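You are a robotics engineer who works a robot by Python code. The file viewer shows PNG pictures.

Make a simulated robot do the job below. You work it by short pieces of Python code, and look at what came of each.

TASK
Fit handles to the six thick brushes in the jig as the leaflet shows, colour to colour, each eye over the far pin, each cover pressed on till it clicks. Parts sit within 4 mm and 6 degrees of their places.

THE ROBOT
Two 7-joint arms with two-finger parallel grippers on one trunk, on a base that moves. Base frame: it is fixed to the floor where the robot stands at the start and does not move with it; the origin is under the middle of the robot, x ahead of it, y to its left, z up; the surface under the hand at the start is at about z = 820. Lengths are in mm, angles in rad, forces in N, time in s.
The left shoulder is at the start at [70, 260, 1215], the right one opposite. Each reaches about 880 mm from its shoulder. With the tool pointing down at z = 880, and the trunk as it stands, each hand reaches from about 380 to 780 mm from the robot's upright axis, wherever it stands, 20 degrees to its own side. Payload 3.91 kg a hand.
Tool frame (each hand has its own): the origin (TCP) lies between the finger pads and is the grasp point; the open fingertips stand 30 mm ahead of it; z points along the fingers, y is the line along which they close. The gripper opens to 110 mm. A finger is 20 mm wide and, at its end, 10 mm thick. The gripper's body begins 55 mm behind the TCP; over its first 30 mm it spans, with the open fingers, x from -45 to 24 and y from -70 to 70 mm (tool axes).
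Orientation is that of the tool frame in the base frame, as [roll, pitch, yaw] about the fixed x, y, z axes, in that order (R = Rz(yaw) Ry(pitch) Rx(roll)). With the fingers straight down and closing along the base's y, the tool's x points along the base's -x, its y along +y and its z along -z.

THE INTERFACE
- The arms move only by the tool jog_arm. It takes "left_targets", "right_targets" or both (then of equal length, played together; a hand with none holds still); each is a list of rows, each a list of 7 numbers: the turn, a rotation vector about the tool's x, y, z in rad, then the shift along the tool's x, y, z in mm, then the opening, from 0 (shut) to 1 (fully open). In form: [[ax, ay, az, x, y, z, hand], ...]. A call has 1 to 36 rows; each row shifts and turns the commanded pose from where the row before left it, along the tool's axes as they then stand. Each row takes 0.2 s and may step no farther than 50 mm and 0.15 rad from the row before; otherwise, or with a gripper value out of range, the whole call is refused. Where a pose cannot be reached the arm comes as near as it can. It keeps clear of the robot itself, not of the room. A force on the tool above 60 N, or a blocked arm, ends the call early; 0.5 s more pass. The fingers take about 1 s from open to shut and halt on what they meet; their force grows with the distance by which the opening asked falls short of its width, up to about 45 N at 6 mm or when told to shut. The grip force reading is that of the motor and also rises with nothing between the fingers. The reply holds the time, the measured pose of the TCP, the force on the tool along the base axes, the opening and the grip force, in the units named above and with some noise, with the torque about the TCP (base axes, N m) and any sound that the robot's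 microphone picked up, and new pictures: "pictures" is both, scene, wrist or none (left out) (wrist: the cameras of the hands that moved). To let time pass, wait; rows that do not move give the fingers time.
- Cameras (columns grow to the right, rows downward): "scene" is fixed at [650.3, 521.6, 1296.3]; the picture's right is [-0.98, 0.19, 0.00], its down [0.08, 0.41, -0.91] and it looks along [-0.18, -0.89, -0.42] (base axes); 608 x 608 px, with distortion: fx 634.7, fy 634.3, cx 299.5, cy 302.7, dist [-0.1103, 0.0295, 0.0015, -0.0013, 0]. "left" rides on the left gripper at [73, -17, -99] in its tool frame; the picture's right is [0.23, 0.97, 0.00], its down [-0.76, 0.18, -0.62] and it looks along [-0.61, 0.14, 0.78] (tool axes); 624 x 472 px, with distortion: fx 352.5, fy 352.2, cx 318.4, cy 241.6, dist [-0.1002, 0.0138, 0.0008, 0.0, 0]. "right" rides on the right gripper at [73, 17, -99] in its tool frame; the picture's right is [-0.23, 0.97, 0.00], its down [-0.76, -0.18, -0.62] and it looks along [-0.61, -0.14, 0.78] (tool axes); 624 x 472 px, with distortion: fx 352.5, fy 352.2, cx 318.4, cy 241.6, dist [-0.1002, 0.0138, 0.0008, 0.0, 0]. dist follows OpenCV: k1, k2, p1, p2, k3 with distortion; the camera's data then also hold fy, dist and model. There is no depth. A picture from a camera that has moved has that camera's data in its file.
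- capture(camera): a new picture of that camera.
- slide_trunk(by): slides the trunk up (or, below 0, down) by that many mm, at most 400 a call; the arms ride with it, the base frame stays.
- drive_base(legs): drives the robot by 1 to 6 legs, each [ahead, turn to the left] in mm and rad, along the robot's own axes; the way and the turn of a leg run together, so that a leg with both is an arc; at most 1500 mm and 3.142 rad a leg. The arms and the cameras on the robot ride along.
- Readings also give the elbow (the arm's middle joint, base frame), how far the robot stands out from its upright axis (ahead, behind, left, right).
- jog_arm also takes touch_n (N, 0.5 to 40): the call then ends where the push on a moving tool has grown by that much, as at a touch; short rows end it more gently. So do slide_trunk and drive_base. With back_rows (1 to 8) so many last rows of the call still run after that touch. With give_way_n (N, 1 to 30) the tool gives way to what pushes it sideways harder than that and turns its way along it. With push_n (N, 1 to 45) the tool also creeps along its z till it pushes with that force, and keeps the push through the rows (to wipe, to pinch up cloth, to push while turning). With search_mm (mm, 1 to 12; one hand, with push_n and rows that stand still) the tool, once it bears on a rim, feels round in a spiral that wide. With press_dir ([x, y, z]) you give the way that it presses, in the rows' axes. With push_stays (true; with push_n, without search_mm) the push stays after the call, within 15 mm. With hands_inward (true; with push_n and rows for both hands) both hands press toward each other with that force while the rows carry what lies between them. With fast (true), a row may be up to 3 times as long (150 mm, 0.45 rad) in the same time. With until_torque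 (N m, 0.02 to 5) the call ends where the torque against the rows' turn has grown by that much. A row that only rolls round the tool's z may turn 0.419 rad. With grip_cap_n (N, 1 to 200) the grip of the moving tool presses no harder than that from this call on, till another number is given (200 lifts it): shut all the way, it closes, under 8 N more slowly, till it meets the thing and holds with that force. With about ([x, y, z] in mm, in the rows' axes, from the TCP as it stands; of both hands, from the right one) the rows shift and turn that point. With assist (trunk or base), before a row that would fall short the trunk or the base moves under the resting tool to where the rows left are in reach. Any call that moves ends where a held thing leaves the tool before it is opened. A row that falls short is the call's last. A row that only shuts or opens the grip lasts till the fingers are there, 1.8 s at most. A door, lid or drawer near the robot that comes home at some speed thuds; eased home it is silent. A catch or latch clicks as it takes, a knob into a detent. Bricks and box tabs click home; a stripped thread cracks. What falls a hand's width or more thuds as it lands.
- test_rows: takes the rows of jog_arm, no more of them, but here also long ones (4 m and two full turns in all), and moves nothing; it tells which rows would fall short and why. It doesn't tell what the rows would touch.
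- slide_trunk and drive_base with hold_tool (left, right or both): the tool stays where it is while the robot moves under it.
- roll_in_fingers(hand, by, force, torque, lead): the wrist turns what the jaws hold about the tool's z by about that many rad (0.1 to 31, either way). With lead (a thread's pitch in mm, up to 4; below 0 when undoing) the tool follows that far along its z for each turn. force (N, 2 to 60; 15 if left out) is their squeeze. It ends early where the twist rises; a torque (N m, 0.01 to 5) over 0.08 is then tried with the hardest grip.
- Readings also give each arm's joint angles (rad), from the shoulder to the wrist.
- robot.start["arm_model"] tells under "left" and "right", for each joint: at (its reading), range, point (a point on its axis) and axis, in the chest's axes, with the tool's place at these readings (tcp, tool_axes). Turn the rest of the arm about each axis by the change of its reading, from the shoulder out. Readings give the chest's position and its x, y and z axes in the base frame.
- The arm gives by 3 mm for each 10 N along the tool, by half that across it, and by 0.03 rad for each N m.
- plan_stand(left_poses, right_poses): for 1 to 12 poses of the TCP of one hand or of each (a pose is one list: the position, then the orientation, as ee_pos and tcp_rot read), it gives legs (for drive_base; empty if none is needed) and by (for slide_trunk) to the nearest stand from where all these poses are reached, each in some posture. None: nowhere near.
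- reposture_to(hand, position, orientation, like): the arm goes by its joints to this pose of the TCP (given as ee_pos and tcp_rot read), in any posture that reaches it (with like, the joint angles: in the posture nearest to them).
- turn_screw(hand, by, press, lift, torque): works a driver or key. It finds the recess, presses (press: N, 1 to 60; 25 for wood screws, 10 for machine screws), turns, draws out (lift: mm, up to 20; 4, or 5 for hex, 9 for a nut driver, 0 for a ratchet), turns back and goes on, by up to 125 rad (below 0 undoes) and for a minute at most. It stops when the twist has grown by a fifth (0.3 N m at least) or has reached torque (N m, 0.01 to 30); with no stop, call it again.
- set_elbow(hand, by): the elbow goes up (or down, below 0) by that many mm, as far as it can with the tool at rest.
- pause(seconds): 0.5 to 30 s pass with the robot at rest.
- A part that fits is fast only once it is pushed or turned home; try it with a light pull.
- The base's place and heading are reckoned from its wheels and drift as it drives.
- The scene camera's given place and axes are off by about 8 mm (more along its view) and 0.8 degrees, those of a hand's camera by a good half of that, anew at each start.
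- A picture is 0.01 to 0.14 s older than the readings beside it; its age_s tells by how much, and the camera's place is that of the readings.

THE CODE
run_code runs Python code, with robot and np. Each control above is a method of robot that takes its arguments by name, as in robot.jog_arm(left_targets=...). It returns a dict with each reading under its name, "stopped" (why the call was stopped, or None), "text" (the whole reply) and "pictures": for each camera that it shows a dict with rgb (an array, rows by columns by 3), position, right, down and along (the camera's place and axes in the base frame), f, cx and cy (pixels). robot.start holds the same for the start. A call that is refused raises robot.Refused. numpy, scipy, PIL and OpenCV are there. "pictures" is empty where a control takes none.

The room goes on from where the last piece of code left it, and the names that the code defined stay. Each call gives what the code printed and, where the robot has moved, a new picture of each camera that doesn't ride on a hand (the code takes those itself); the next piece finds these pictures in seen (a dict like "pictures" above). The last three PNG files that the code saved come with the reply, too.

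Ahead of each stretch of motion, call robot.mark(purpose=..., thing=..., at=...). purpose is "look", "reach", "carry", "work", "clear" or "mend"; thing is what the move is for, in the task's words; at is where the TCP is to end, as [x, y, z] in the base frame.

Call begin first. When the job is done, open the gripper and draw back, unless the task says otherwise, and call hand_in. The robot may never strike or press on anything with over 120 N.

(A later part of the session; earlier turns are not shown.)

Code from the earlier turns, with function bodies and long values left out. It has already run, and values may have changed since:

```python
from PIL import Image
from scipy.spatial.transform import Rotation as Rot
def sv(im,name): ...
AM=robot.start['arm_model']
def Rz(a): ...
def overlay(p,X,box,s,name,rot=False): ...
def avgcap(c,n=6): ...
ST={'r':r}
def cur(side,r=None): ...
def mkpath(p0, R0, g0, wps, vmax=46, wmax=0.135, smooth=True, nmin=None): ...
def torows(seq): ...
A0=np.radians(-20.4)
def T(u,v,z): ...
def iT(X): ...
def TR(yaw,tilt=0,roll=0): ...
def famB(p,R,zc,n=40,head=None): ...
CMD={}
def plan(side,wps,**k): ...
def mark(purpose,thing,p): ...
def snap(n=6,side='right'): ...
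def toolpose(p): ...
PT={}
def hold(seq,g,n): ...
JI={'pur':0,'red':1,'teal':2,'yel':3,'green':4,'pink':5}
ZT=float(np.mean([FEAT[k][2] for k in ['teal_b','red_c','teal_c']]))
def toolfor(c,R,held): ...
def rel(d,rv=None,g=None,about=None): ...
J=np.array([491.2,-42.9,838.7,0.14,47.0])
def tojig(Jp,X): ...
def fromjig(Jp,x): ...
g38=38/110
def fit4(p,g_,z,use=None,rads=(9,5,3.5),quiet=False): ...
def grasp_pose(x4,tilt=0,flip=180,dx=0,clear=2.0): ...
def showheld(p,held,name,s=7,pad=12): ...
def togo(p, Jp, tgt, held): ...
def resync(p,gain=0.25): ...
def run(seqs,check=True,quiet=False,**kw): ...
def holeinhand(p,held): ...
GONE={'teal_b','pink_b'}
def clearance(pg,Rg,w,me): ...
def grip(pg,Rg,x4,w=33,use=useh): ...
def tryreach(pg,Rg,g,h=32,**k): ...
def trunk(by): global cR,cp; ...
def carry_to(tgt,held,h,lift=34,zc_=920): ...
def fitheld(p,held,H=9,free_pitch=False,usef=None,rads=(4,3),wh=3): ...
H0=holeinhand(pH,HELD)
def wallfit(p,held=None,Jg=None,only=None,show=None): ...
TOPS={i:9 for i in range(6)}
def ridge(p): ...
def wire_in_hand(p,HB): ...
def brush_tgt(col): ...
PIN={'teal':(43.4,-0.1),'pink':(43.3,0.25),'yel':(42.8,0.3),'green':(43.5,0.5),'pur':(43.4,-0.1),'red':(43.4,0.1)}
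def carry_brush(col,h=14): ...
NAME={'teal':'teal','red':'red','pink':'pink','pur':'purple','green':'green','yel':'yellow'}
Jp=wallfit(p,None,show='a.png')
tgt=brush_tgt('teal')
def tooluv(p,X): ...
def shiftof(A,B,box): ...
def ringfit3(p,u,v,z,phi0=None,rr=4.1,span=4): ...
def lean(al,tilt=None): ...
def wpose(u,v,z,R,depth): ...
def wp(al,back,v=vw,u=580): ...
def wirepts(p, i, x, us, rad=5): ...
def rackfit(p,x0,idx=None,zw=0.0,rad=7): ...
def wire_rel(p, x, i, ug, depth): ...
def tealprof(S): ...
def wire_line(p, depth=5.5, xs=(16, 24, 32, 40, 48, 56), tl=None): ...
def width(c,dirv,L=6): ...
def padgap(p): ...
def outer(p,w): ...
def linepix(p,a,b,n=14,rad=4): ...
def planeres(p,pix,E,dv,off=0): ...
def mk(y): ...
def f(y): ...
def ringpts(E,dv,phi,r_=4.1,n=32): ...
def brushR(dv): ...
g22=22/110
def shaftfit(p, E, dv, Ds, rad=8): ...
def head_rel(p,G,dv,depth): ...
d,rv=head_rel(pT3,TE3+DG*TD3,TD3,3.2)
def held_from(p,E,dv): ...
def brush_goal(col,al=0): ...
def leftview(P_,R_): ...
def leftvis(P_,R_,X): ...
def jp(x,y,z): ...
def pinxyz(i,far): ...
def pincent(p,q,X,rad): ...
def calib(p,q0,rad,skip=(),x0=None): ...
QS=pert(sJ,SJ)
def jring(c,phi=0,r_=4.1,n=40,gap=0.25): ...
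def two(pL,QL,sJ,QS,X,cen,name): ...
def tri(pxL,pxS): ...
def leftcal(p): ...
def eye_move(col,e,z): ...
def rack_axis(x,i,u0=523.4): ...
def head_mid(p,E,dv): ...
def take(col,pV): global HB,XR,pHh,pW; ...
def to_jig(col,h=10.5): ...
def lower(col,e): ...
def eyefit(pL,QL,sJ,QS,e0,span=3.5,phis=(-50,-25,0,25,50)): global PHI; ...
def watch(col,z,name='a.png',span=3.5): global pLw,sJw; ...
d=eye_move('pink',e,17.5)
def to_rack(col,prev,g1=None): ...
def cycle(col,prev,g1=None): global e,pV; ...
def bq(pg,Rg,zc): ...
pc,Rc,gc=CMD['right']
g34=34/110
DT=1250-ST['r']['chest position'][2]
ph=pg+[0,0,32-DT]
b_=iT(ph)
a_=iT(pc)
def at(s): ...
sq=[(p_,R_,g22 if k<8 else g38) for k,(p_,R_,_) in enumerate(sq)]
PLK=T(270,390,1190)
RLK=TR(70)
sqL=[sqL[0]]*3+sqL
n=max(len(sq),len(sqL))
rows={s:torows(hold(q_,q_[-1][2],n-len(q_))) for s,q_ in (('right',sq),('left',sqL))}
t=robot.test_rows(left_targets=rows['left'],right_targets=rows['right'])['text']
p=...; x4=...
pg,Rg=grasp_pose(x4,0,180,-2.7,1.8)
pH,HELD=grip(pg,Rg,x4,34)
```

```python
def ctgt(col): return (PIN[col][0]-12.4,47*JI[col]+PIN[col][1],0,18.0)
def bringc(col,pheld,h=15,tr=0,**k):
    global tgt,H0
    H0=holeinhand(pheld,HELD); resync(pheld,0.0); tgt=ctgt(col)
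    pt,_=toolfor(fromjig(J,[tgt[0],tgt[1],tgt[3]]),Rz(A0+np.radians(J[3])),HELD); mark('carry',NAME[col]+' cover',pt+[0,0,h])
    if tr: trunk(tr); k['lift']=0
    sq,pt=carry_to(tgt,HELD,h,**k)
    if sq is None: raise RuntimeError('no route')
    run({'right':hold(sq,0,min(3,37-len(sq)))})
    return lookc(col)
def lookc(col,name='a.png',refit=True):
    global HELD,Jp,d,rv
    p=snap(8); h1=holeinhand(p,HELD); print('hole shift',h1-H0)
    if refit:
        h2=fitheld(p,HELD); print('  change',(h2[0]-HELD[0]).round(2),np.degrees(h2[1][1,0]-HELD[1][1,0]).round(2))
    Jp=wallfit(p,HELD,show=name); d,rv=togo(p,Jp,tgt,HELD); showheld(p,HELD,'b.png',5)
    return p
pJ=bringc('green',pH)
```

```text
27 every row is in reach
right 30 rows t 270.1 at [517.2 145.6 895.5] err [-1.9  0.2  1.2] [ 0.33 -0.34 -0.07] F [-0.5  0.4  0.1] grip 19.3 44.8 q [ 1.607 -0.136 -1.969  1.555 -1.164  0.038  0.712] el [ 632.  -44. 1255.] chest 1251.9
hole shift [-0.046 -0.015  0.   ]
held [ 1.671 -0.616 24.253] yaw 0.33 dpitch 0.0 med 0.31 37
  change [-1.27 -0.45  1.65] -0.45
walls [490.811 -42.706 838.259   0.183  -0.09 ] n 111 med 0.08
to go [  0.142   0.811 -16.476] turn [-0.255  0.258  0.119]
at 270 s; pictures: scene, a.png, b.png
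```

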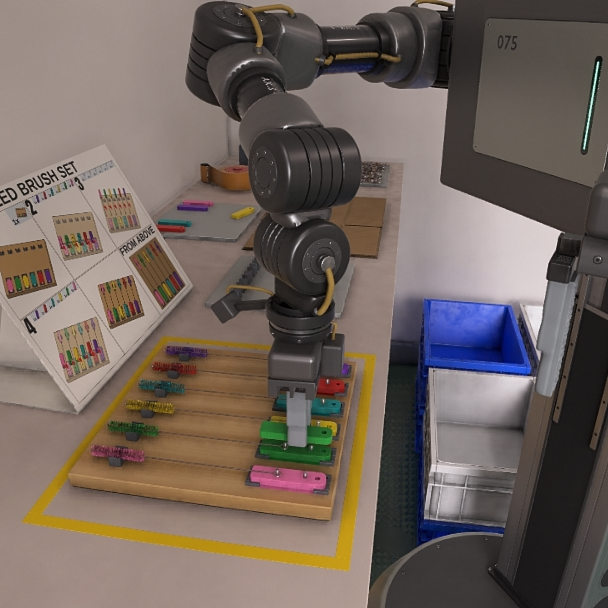

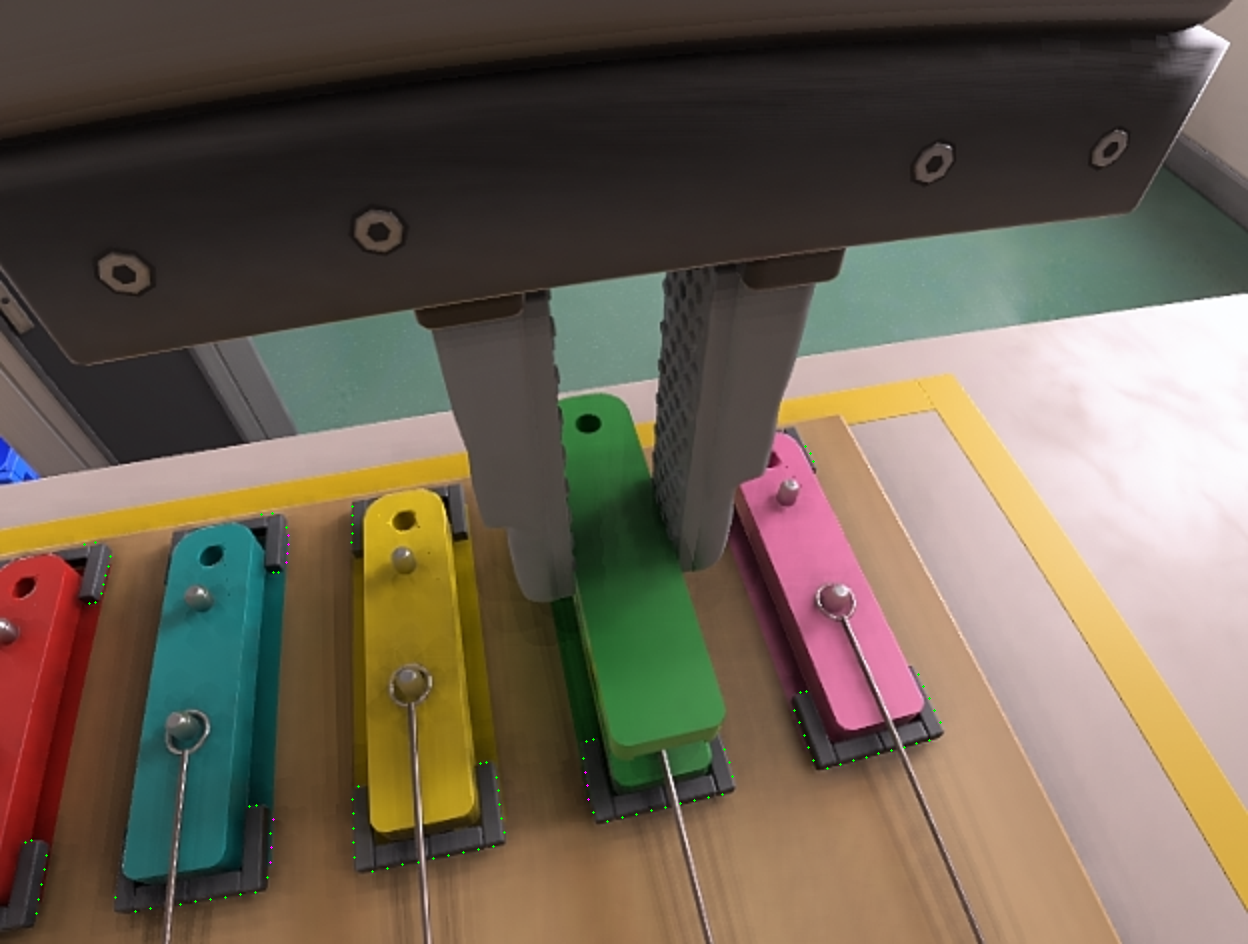

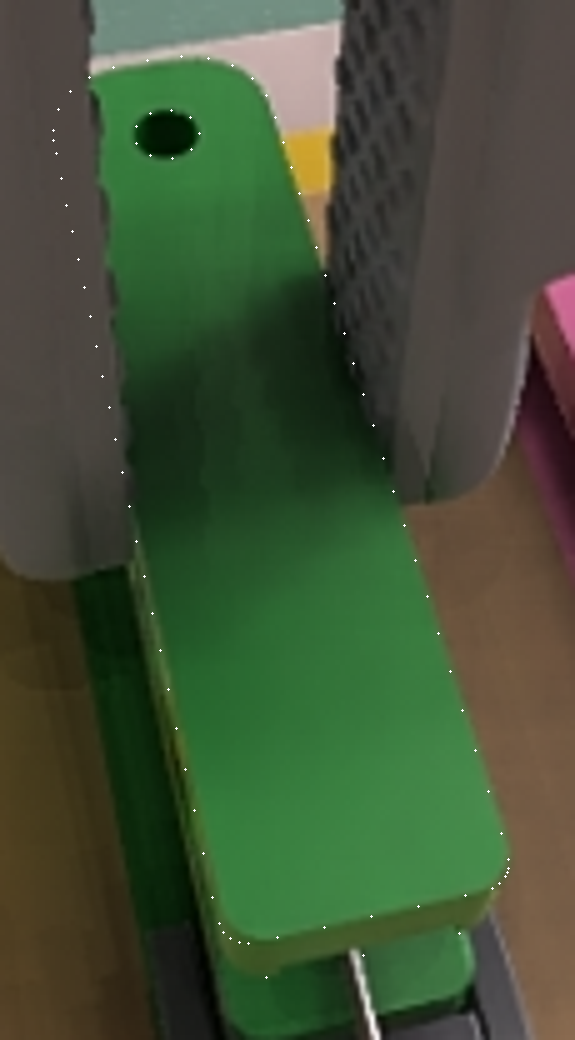

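```python
sC=avgcap('scene',20); t,Rt=toolpose(pJ); c=t+Rt@HELD[0]; R=Rt@HELD[1]; cj=tojig(Jp,c); print(cj)
X=np.array([jp(cj[0]+x,cj[1]+10,cj[2]+z) for x in (-30,-20,20,30,36) for z in (0,-9)]+[jp(31.1+x,198.5,z) for x in (-30,-20,20,30) for z in (9,0)])
q=dict(QS); q['rgb']=sC['rgb']; sv(np.vstack([overlay(q,None,(245,412,345,468),11,None),overlay(q,X,(245,412,345,468),11,None)]),'a.png')
```

```text
[ 30.955 187.689  34.476]
at 270 s; pictures: a.png
```

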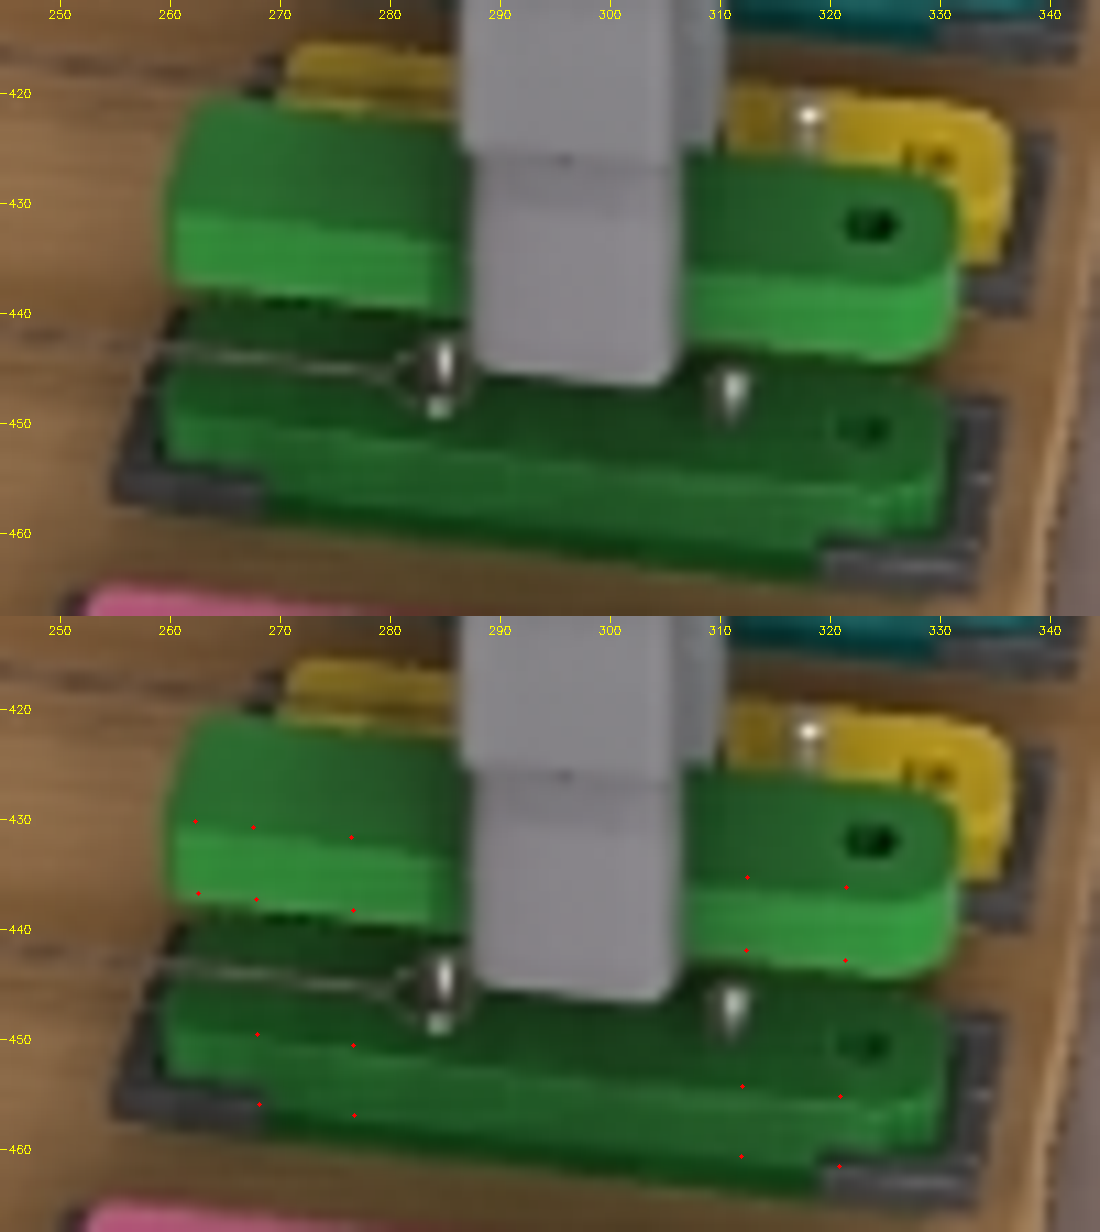

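```python
def nearc(col,h=8):
    w=rel(d+[0,0,h],rv*[0,0,1],0,HELD[0]); mark('carry',NAME[col]+' cover',w[0])
    run({'right':hold(plan('right',[w],vmax=4,smooth=False),0,3)})
    return lookc(col,refit=False)
pJ=nearc('green')
```

```text
right 6 rows t 271.4 at [516.2 145.4 888.1] err [-3.  -0.8  2.3] [ 0.33 -0.23 -0.19] F [0.1 0.1 0.7] grip 19.3 45.5 q [ 1.592 -0.143 -1.977  1.536 -1.155  0.031  0.7  ] el [ 632.  -40. 1246.] chest 1251.9
hole shift [-0.034 -0.026 -0.   ]
walls [490.435 -42.673 838.413   0.169  -0.042] n 101 med 0.07
to go [ 0.237 -0.739 -8.638] turn [-0.272  0.169  0.128]
at 271 s; pictures: scene, a.png, b.png
```

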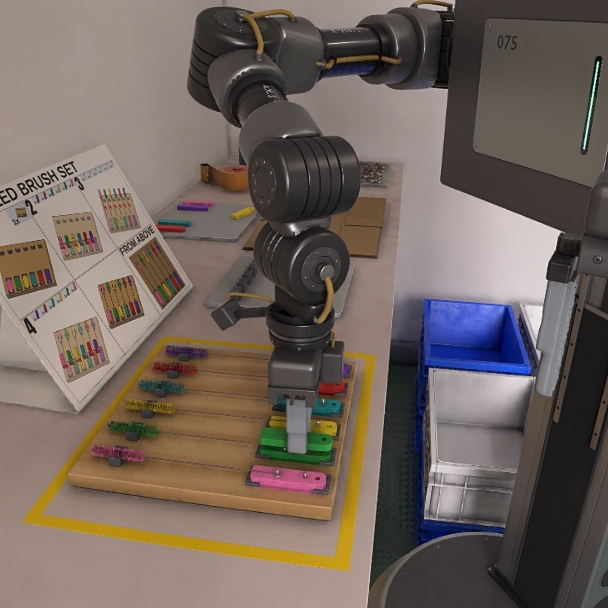

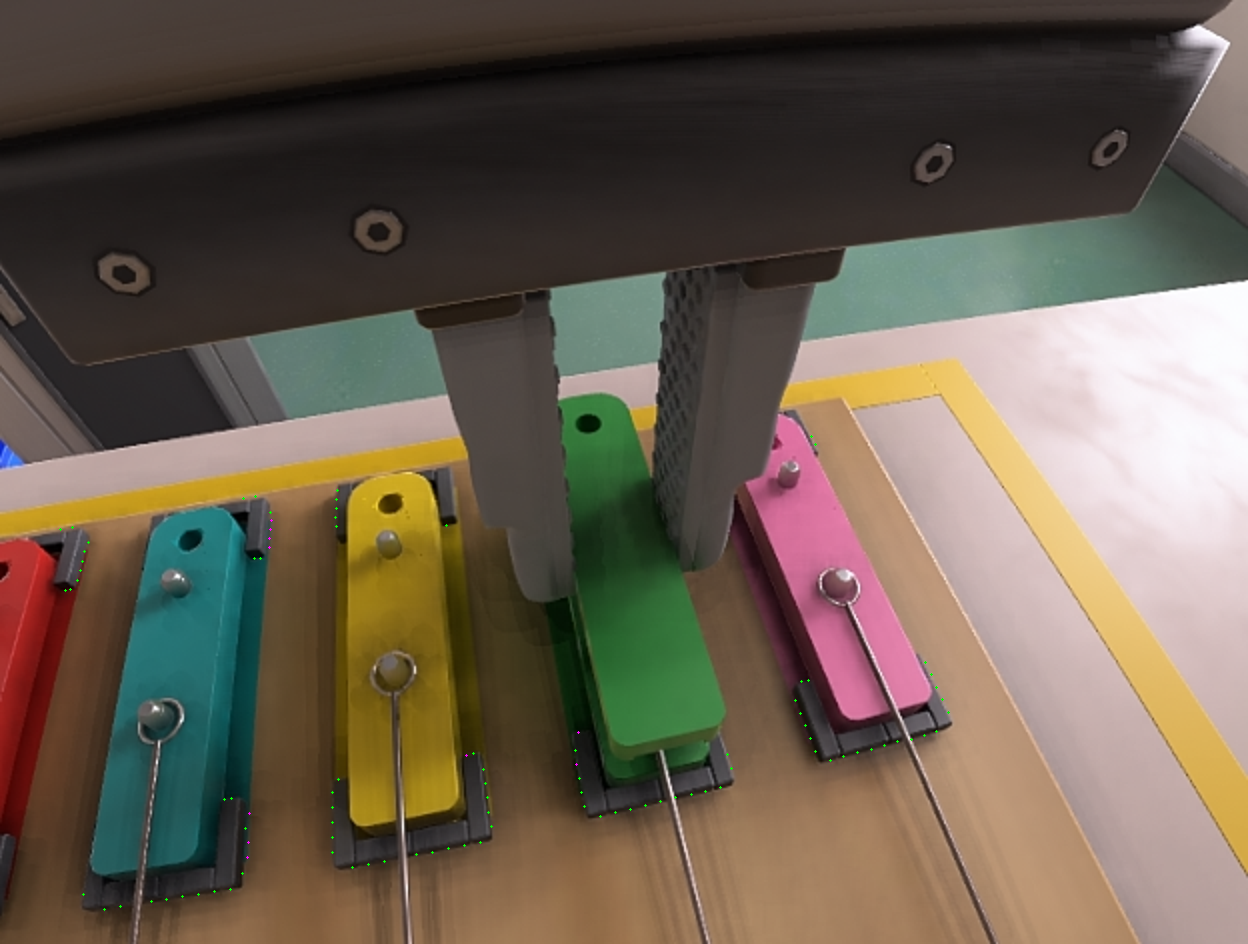

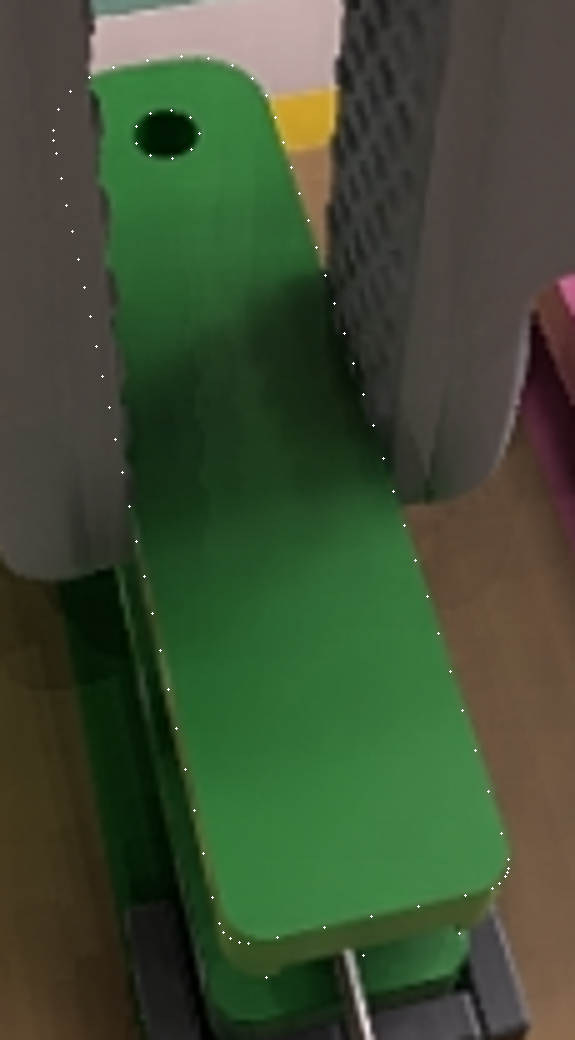

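```python
def setdown(col,k=0.7,touch=5):
    dd=d*[k,k,1]; w1=rel(dd*[1,1,0]+[0,0,-0.8],None,0); w2=rel(dd+[0,0,-1.5],None,0); mark('carry',NAME[col]+' cover',w2[0])
    sq=hold(plan('right',[w1],smooth=False),0,1); sq+=mkpath(*sq[-1],[(*w2,1.5)],smooth=False)[1:]
    r=run({'right':hold(sq,0,1)},touch_n=touch); return r
r=setdown('green'); pJ=lookc('green',refit=False)
sC=avgcap('scene',14); overlay(sC,None,(245,412,345,468),11,'c.png');
```

```text
right 10 rows t 274.0 at [517.6 145.7 878.8] err [-1.8 -0.   3.1] [ 0.1  -0.29 -0.18] F [-1.4 -2.  -0.1] grip 19.3 45.1 q [ 1.576 -0.143 -1.988  1.522 -1.148  0.024  0.689] el [ 629.  -42. 1240.] chest 1251.8
  | heard: snap | stopped in row 10 (right hand): the force on the tool changed by as much as was asked; the commanded pose now lies on the row's line, as far along as the tool got
hole shift [-0.029 -0.045 -0.   ]
walls [491.61  -42.844 839.058   0.108  -0.093] n 101 med 0.09
to go [-0.501  0.054 -0.368] turn [0.049 0.032 0.128]
at 274 s; pictures: scene, a.png, b.png, c.png
```

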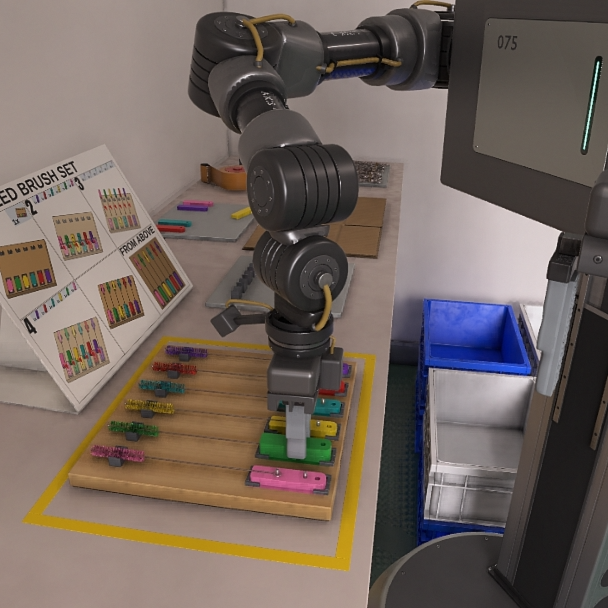

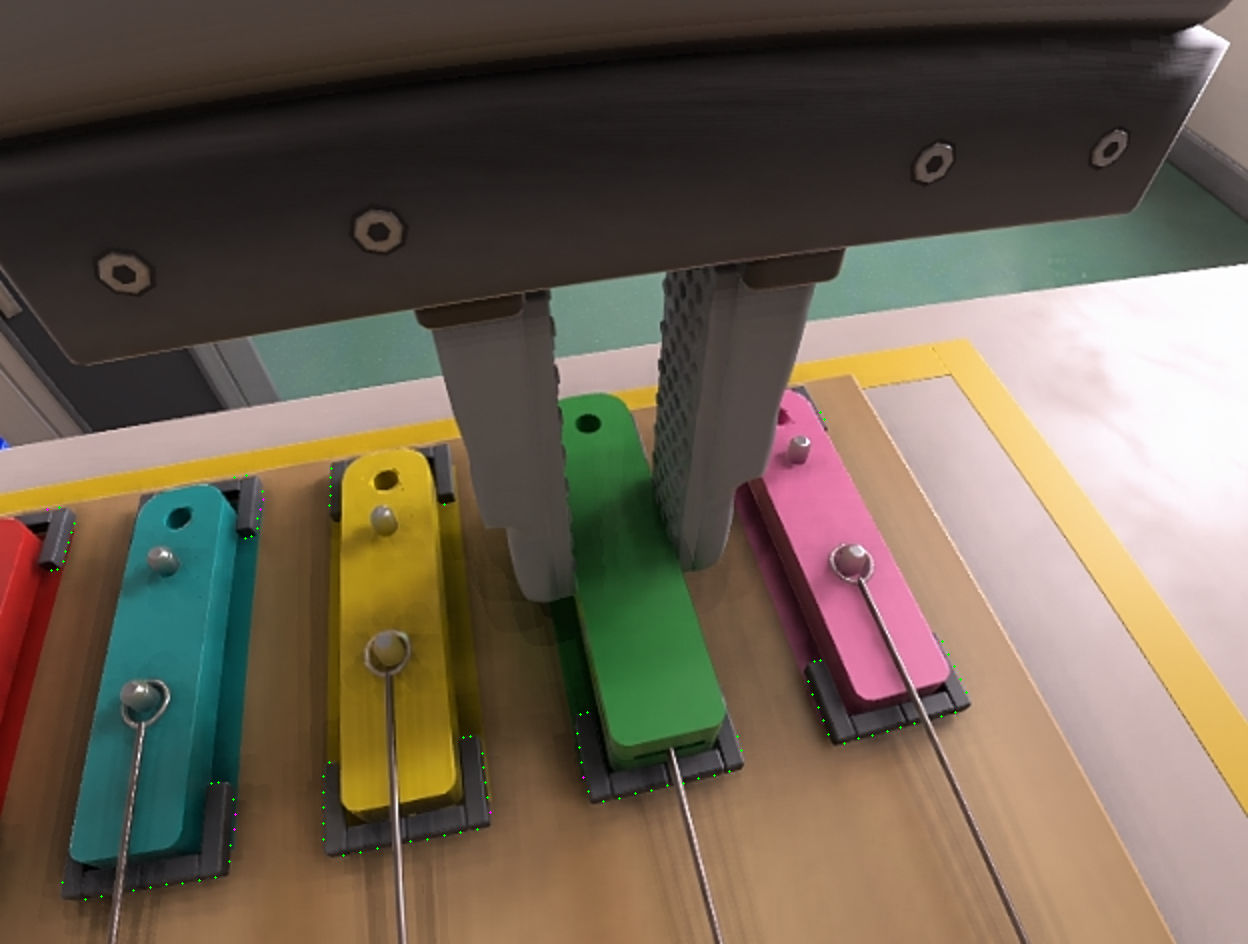

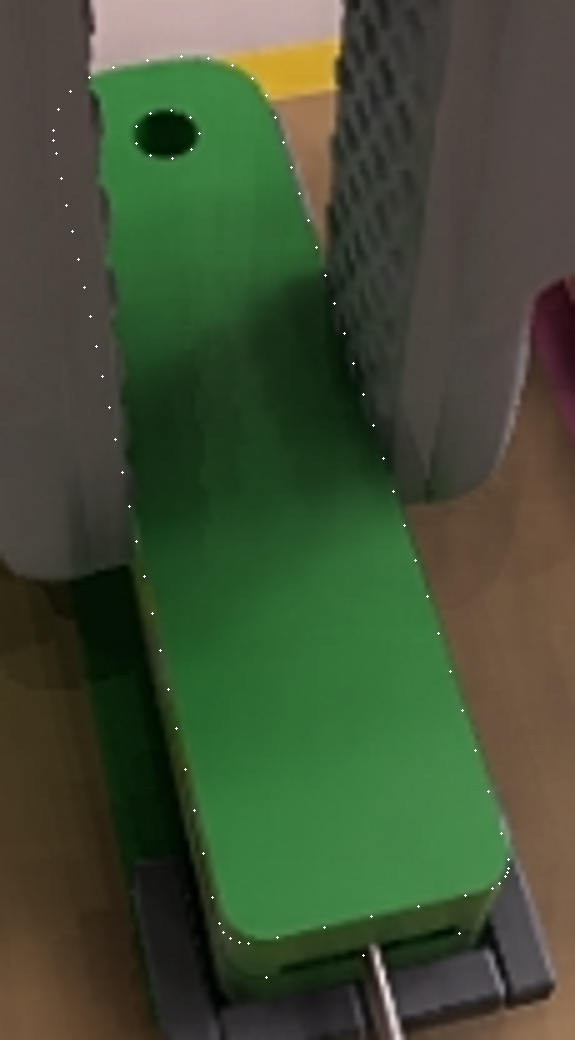

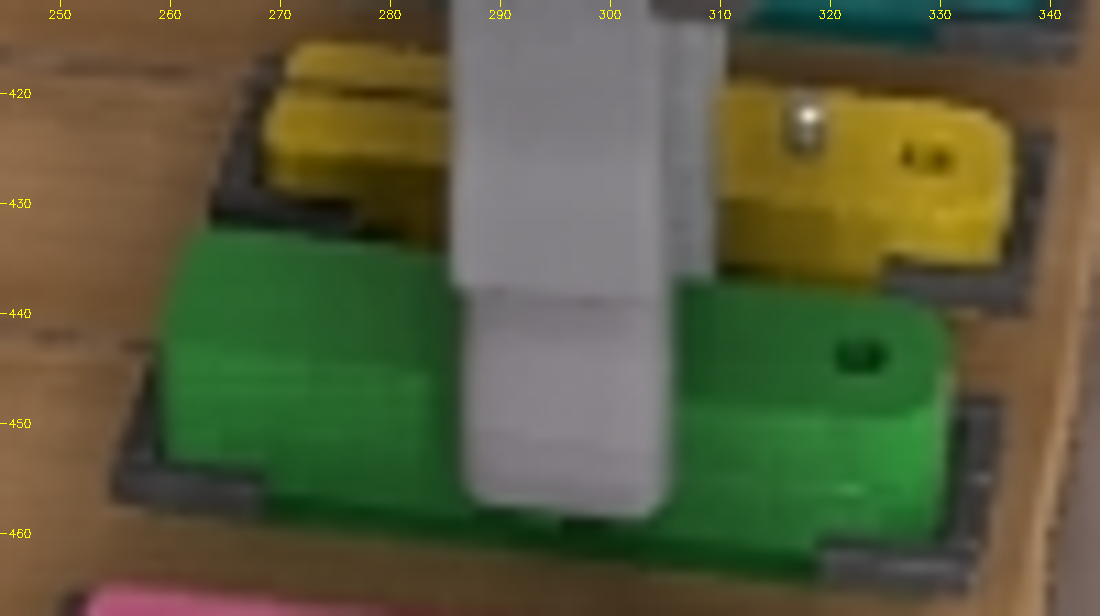

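```python
pc,Rc,_=CMD['right']; z0=iT(cur('right')[0])[2]
mark('work','green cover',pc+[0,0,2.5])
r=run({'right':hold(plan('right',[(pc+[0,0,2.5],Rc,0,1.5)],smooth=False),0,2)})
pP=snap(8); Jq=wallfit(pP,HELD); togo(pP,Jq,tgt,HELD)
sD=avgcap('scene',14); sv(np.vstack([overlay(sC,None,(245,425,345,468),11,None),overlay(sD,None,(245,425,345,468),11,None)]),'a.png')
sv(np.hstack([overlay(p_,None,(240,55,345,130),6,None)[::-1,::-1] for p_ in (pJ,pP)]),'b.png')
```

```text
right 4 rows t 274.9 at [516.9 145.5 882.9] err [-0.7 -0.2  1.6] [ 0.16 -0.29 -0.18] F [-0.8 -1.2 -0.8] grip 19.3 45.1 q [ 1.58  -0.141 -1.984  1.527 -1.152  0.024  0.693] el [ 629.  -38. 1241.] chest 1251.9
walls [492.98  -42.193 838.621   0.207  -0.054] n 100 med 0.08
to go [-0.455  0.164 -2.99 ] turn [-0.114  0.327  0.137]
at 275 s; pictures: scene, a.png, b.png
```

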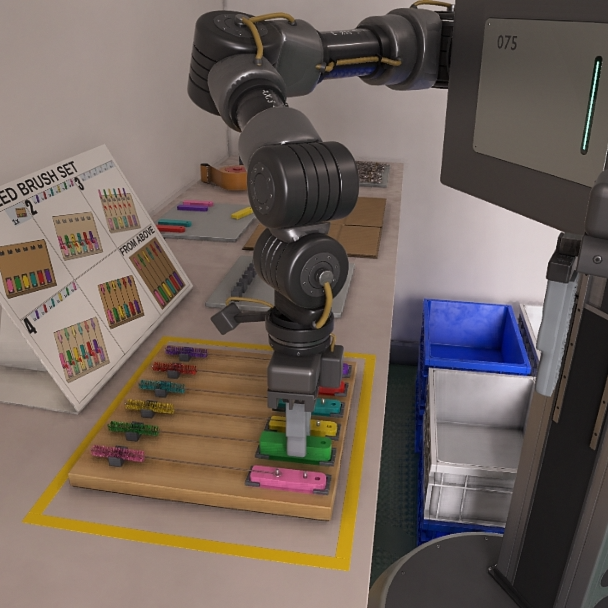

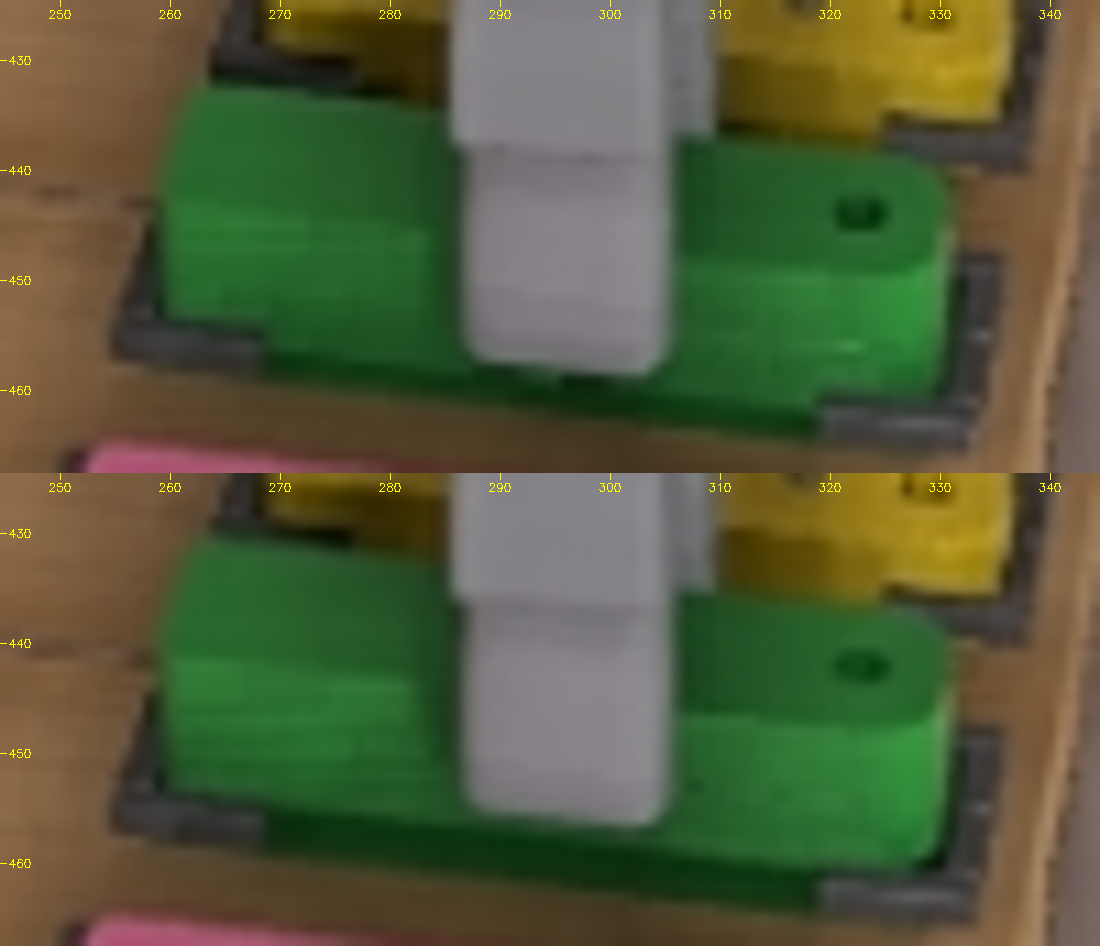

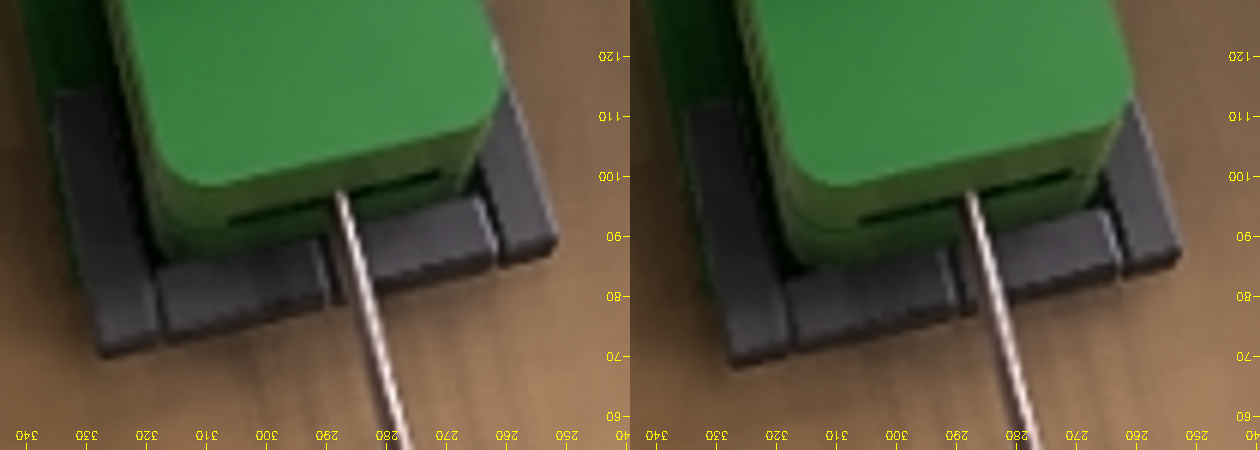

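```python
def putback(col,dz):
    pc,Rc,_=CMD['right']; mark('work',NAME[col]+' cover',pc+[0,0,-dz])
    return run({'right':hold(plan('right',[(pc+[0,0,-dz],Rc,0,1.6)],smooth=False),0,1)},touch_n=4)
putback('green',3.0); TOPS[4]=18; GONE.add('green_c')
pc,Rc,_=CMD['right']; mark('clear','green cover',pc+[0,0,32]); run({'right':[(pc,Rc,0),(pc,Rc,g34)]},quiet=True)
pg,Rg=grasp_pose((*PT['yel_c'],ZT),0,180,-2.7); print(clearance(pg,Rg,38,'yel_c'))
sq=tryreach(pg,Rg,g34)
```

```text
right 3 rows t 276.2 at [518.7 145.6 879.7] err [ 1.1 -0.   1.4] [-0.01 -0.29 -0.24] F [-0.5 -0.8 -0.2] grip 19.3 45.0 q [ 1.574 -0.145 -1.988  1.518 -1.152  0.026  0.689] el [ 631.  -38. 1241.] chest 1251.9
  | stopped in row 3 (right hand): the force on the tool changed by as much as was asked; the commanded pose now lies on the row's line, as far along as the tool got
{}
27 every row is in reach
  grasp: every row is in reach
at 277 s; pictures: scene
```

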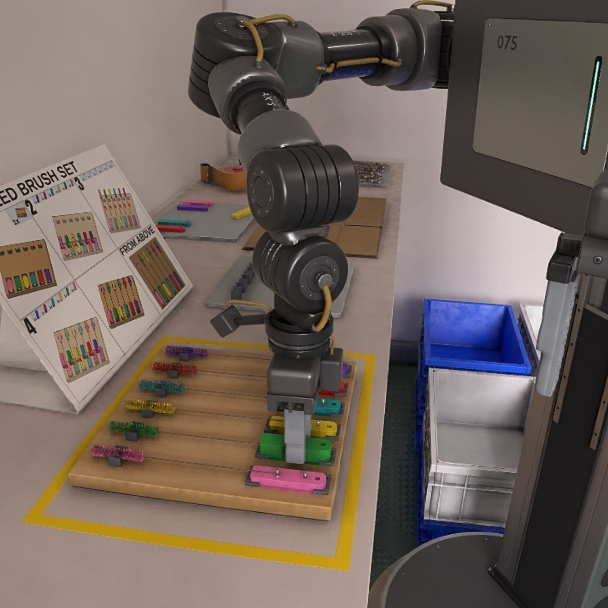

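```python
mark('reach','yellow cover',pg); run({'right':hold(sq,g34,2)})
p=snap(); x4=fit4(p,PT['yel_c'],ZT); Image.fromarray(p['rgb']).resize((1248,944),Image.BICUBIC).save('b.png')
assert np.hypot(*(x4[:2]-PT['yel_c'][:2]))<5 and abs(x4[3]-ZT)<2.5
resync(p,0.0); pg,Rg=grasp_pose(x4,0,180,-2.7,1.8); mark('reach','yellow cover',pg); pH,HELD=grip(pg,Rg,x4,34)
```

```text
right 29 rows t 282.8 at [ 813.1 -776.   893.1] err [-5.5 -2.3  1.5] [-0.06 -0.32 -0.51] F [ 0.9 -0.1  0.1] grip 34.2 0.1 q [ 1.126  1.393 -2.117  0.363 -0.979  0.846 -2.913] el [ 647. -575. 1197.] chest 1250.8
fit4 [ 818.789 -771.592   70.339  835.785] n 80 med 0.12
right 7 rows t 284.8 at [ 815.4 -772.3  860.5] err [-2.5  1.8  1.9] [-0.1  -0.12 -0.03] F [ 0.2 -0.7  1. ] grip 19.2 45.4 q [ 0.953  1.37  -2.054  0.396 -0.794  0.876 -2.751] el [ 641. -576. 1180.] chest 1250.8
fit4 [ 818.786 -770.07    70.144  835.95 ] n 47 med 0.16
in hand [ 2.373 -0.311 23.885] x-axis [ 1.     0.    -0.003] z [-0.003  0.003 -1.   ]
hole [-30.741   0.017  -0.   ]
at 285 s; pictures: scene, b.png, a.png
```

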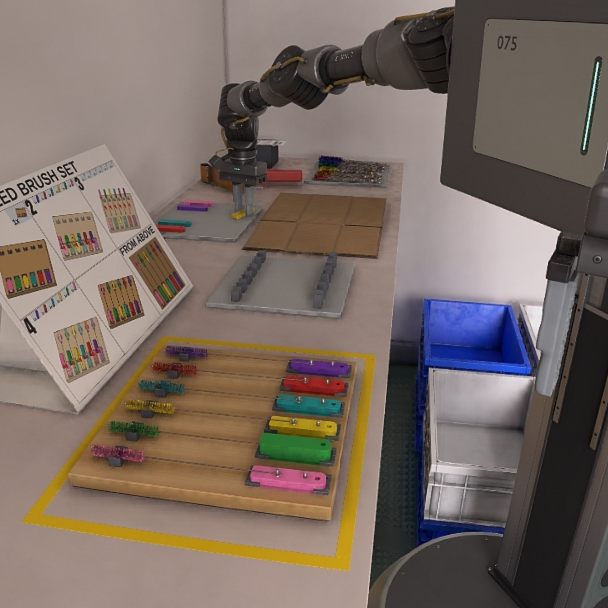

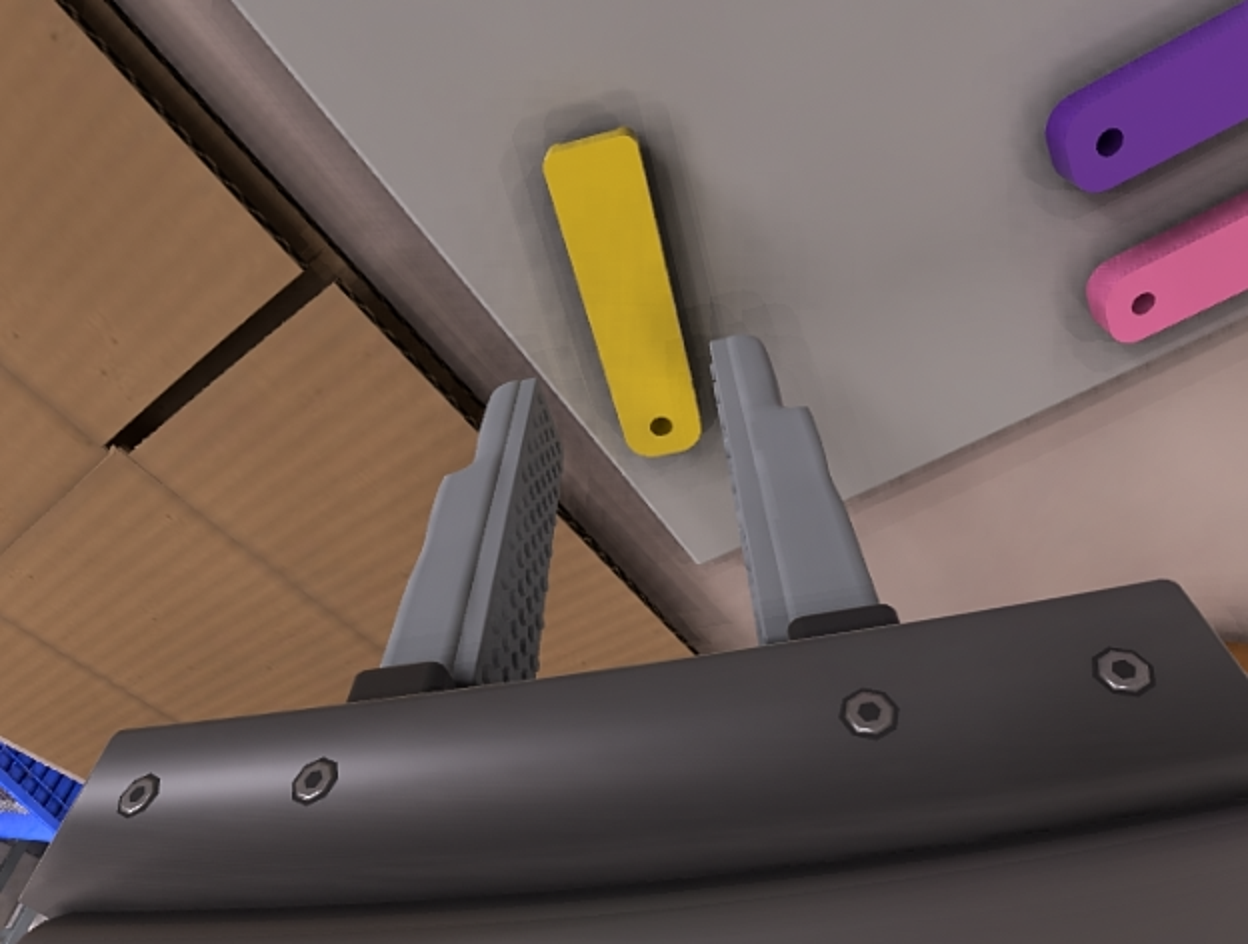

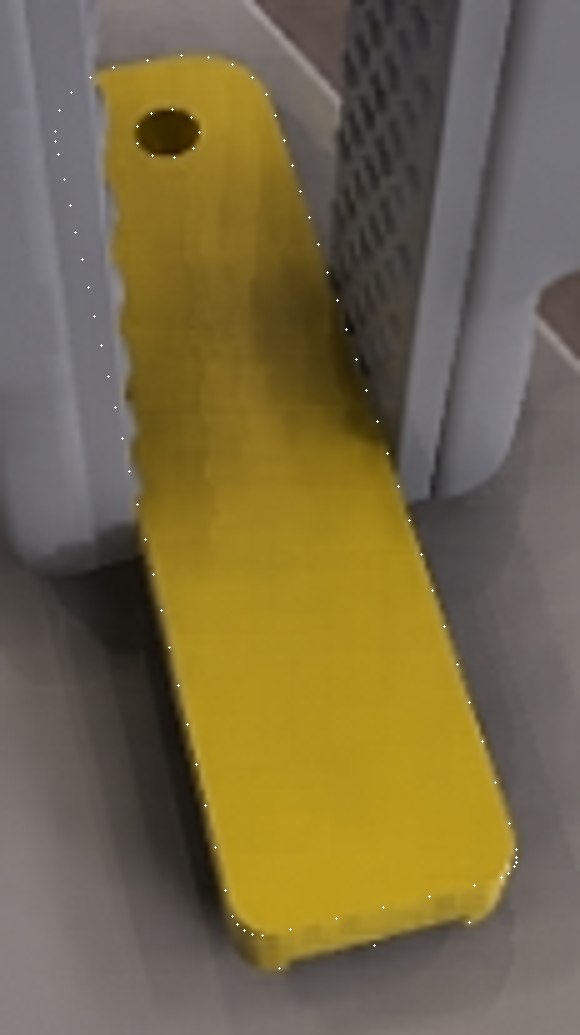

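```python
pJ=bringc('yel',pH)
if np.hypot(*iT(d)[:2])<4 and -21<d[2]<-11: pJ=nearc('yel')
```

```text
29 every row is in reach
right 32 rows t 291.3 at [521.1  97.9 894.3] err [ 2.1 -0.4 -1.3] [-0.06 -0.03  0.13] F [ 0.9 -0.2  0.1] grip 18.9 45.1 q [ 1.578 -0.03  -1.932  1.733 -1.213 -0.047  0.782] el [ 659.  -70. 1242.] chest 1254.1
hole shift [ 0.418 -0.002 -0.   ]
held [ 2.156 -0.453 24.603] yaw 0.04 dpitch 0.0 med 0.27 44
  change [-0.22 -0.14  0.72] 0.02
walls [490.989 -42.439 838.585   0.278  -0.079] n 127 med 0.09
to go [ -3.71   -0.225 -13.511] turn [-0.096 -0.015  0.067]
right 5 rows t 292.4 at [517.8  99.7 887.7] err [ 2.6  1.8 -2.4] [-0.06 -0.03  0.06] F [ 0.1 -0.6 -0.3] grip 18.9 45.4 q [ 1.564 -0.037 -1.937  1.728 -1.21  -0.061  0.785] el [ 656.  -68. 1239.] chest 1254.1
hole shift [ 0.417 -0.004  0.   ]
walls [490.98  -42.372 838.139   0.225  -0.061] n 123 med 0.08
to go [ 0.236 -0.228 -7.017] turn [ 0.017 -0.009  0.019]
at 292 s; pictures: scene, a.png, b.png
```

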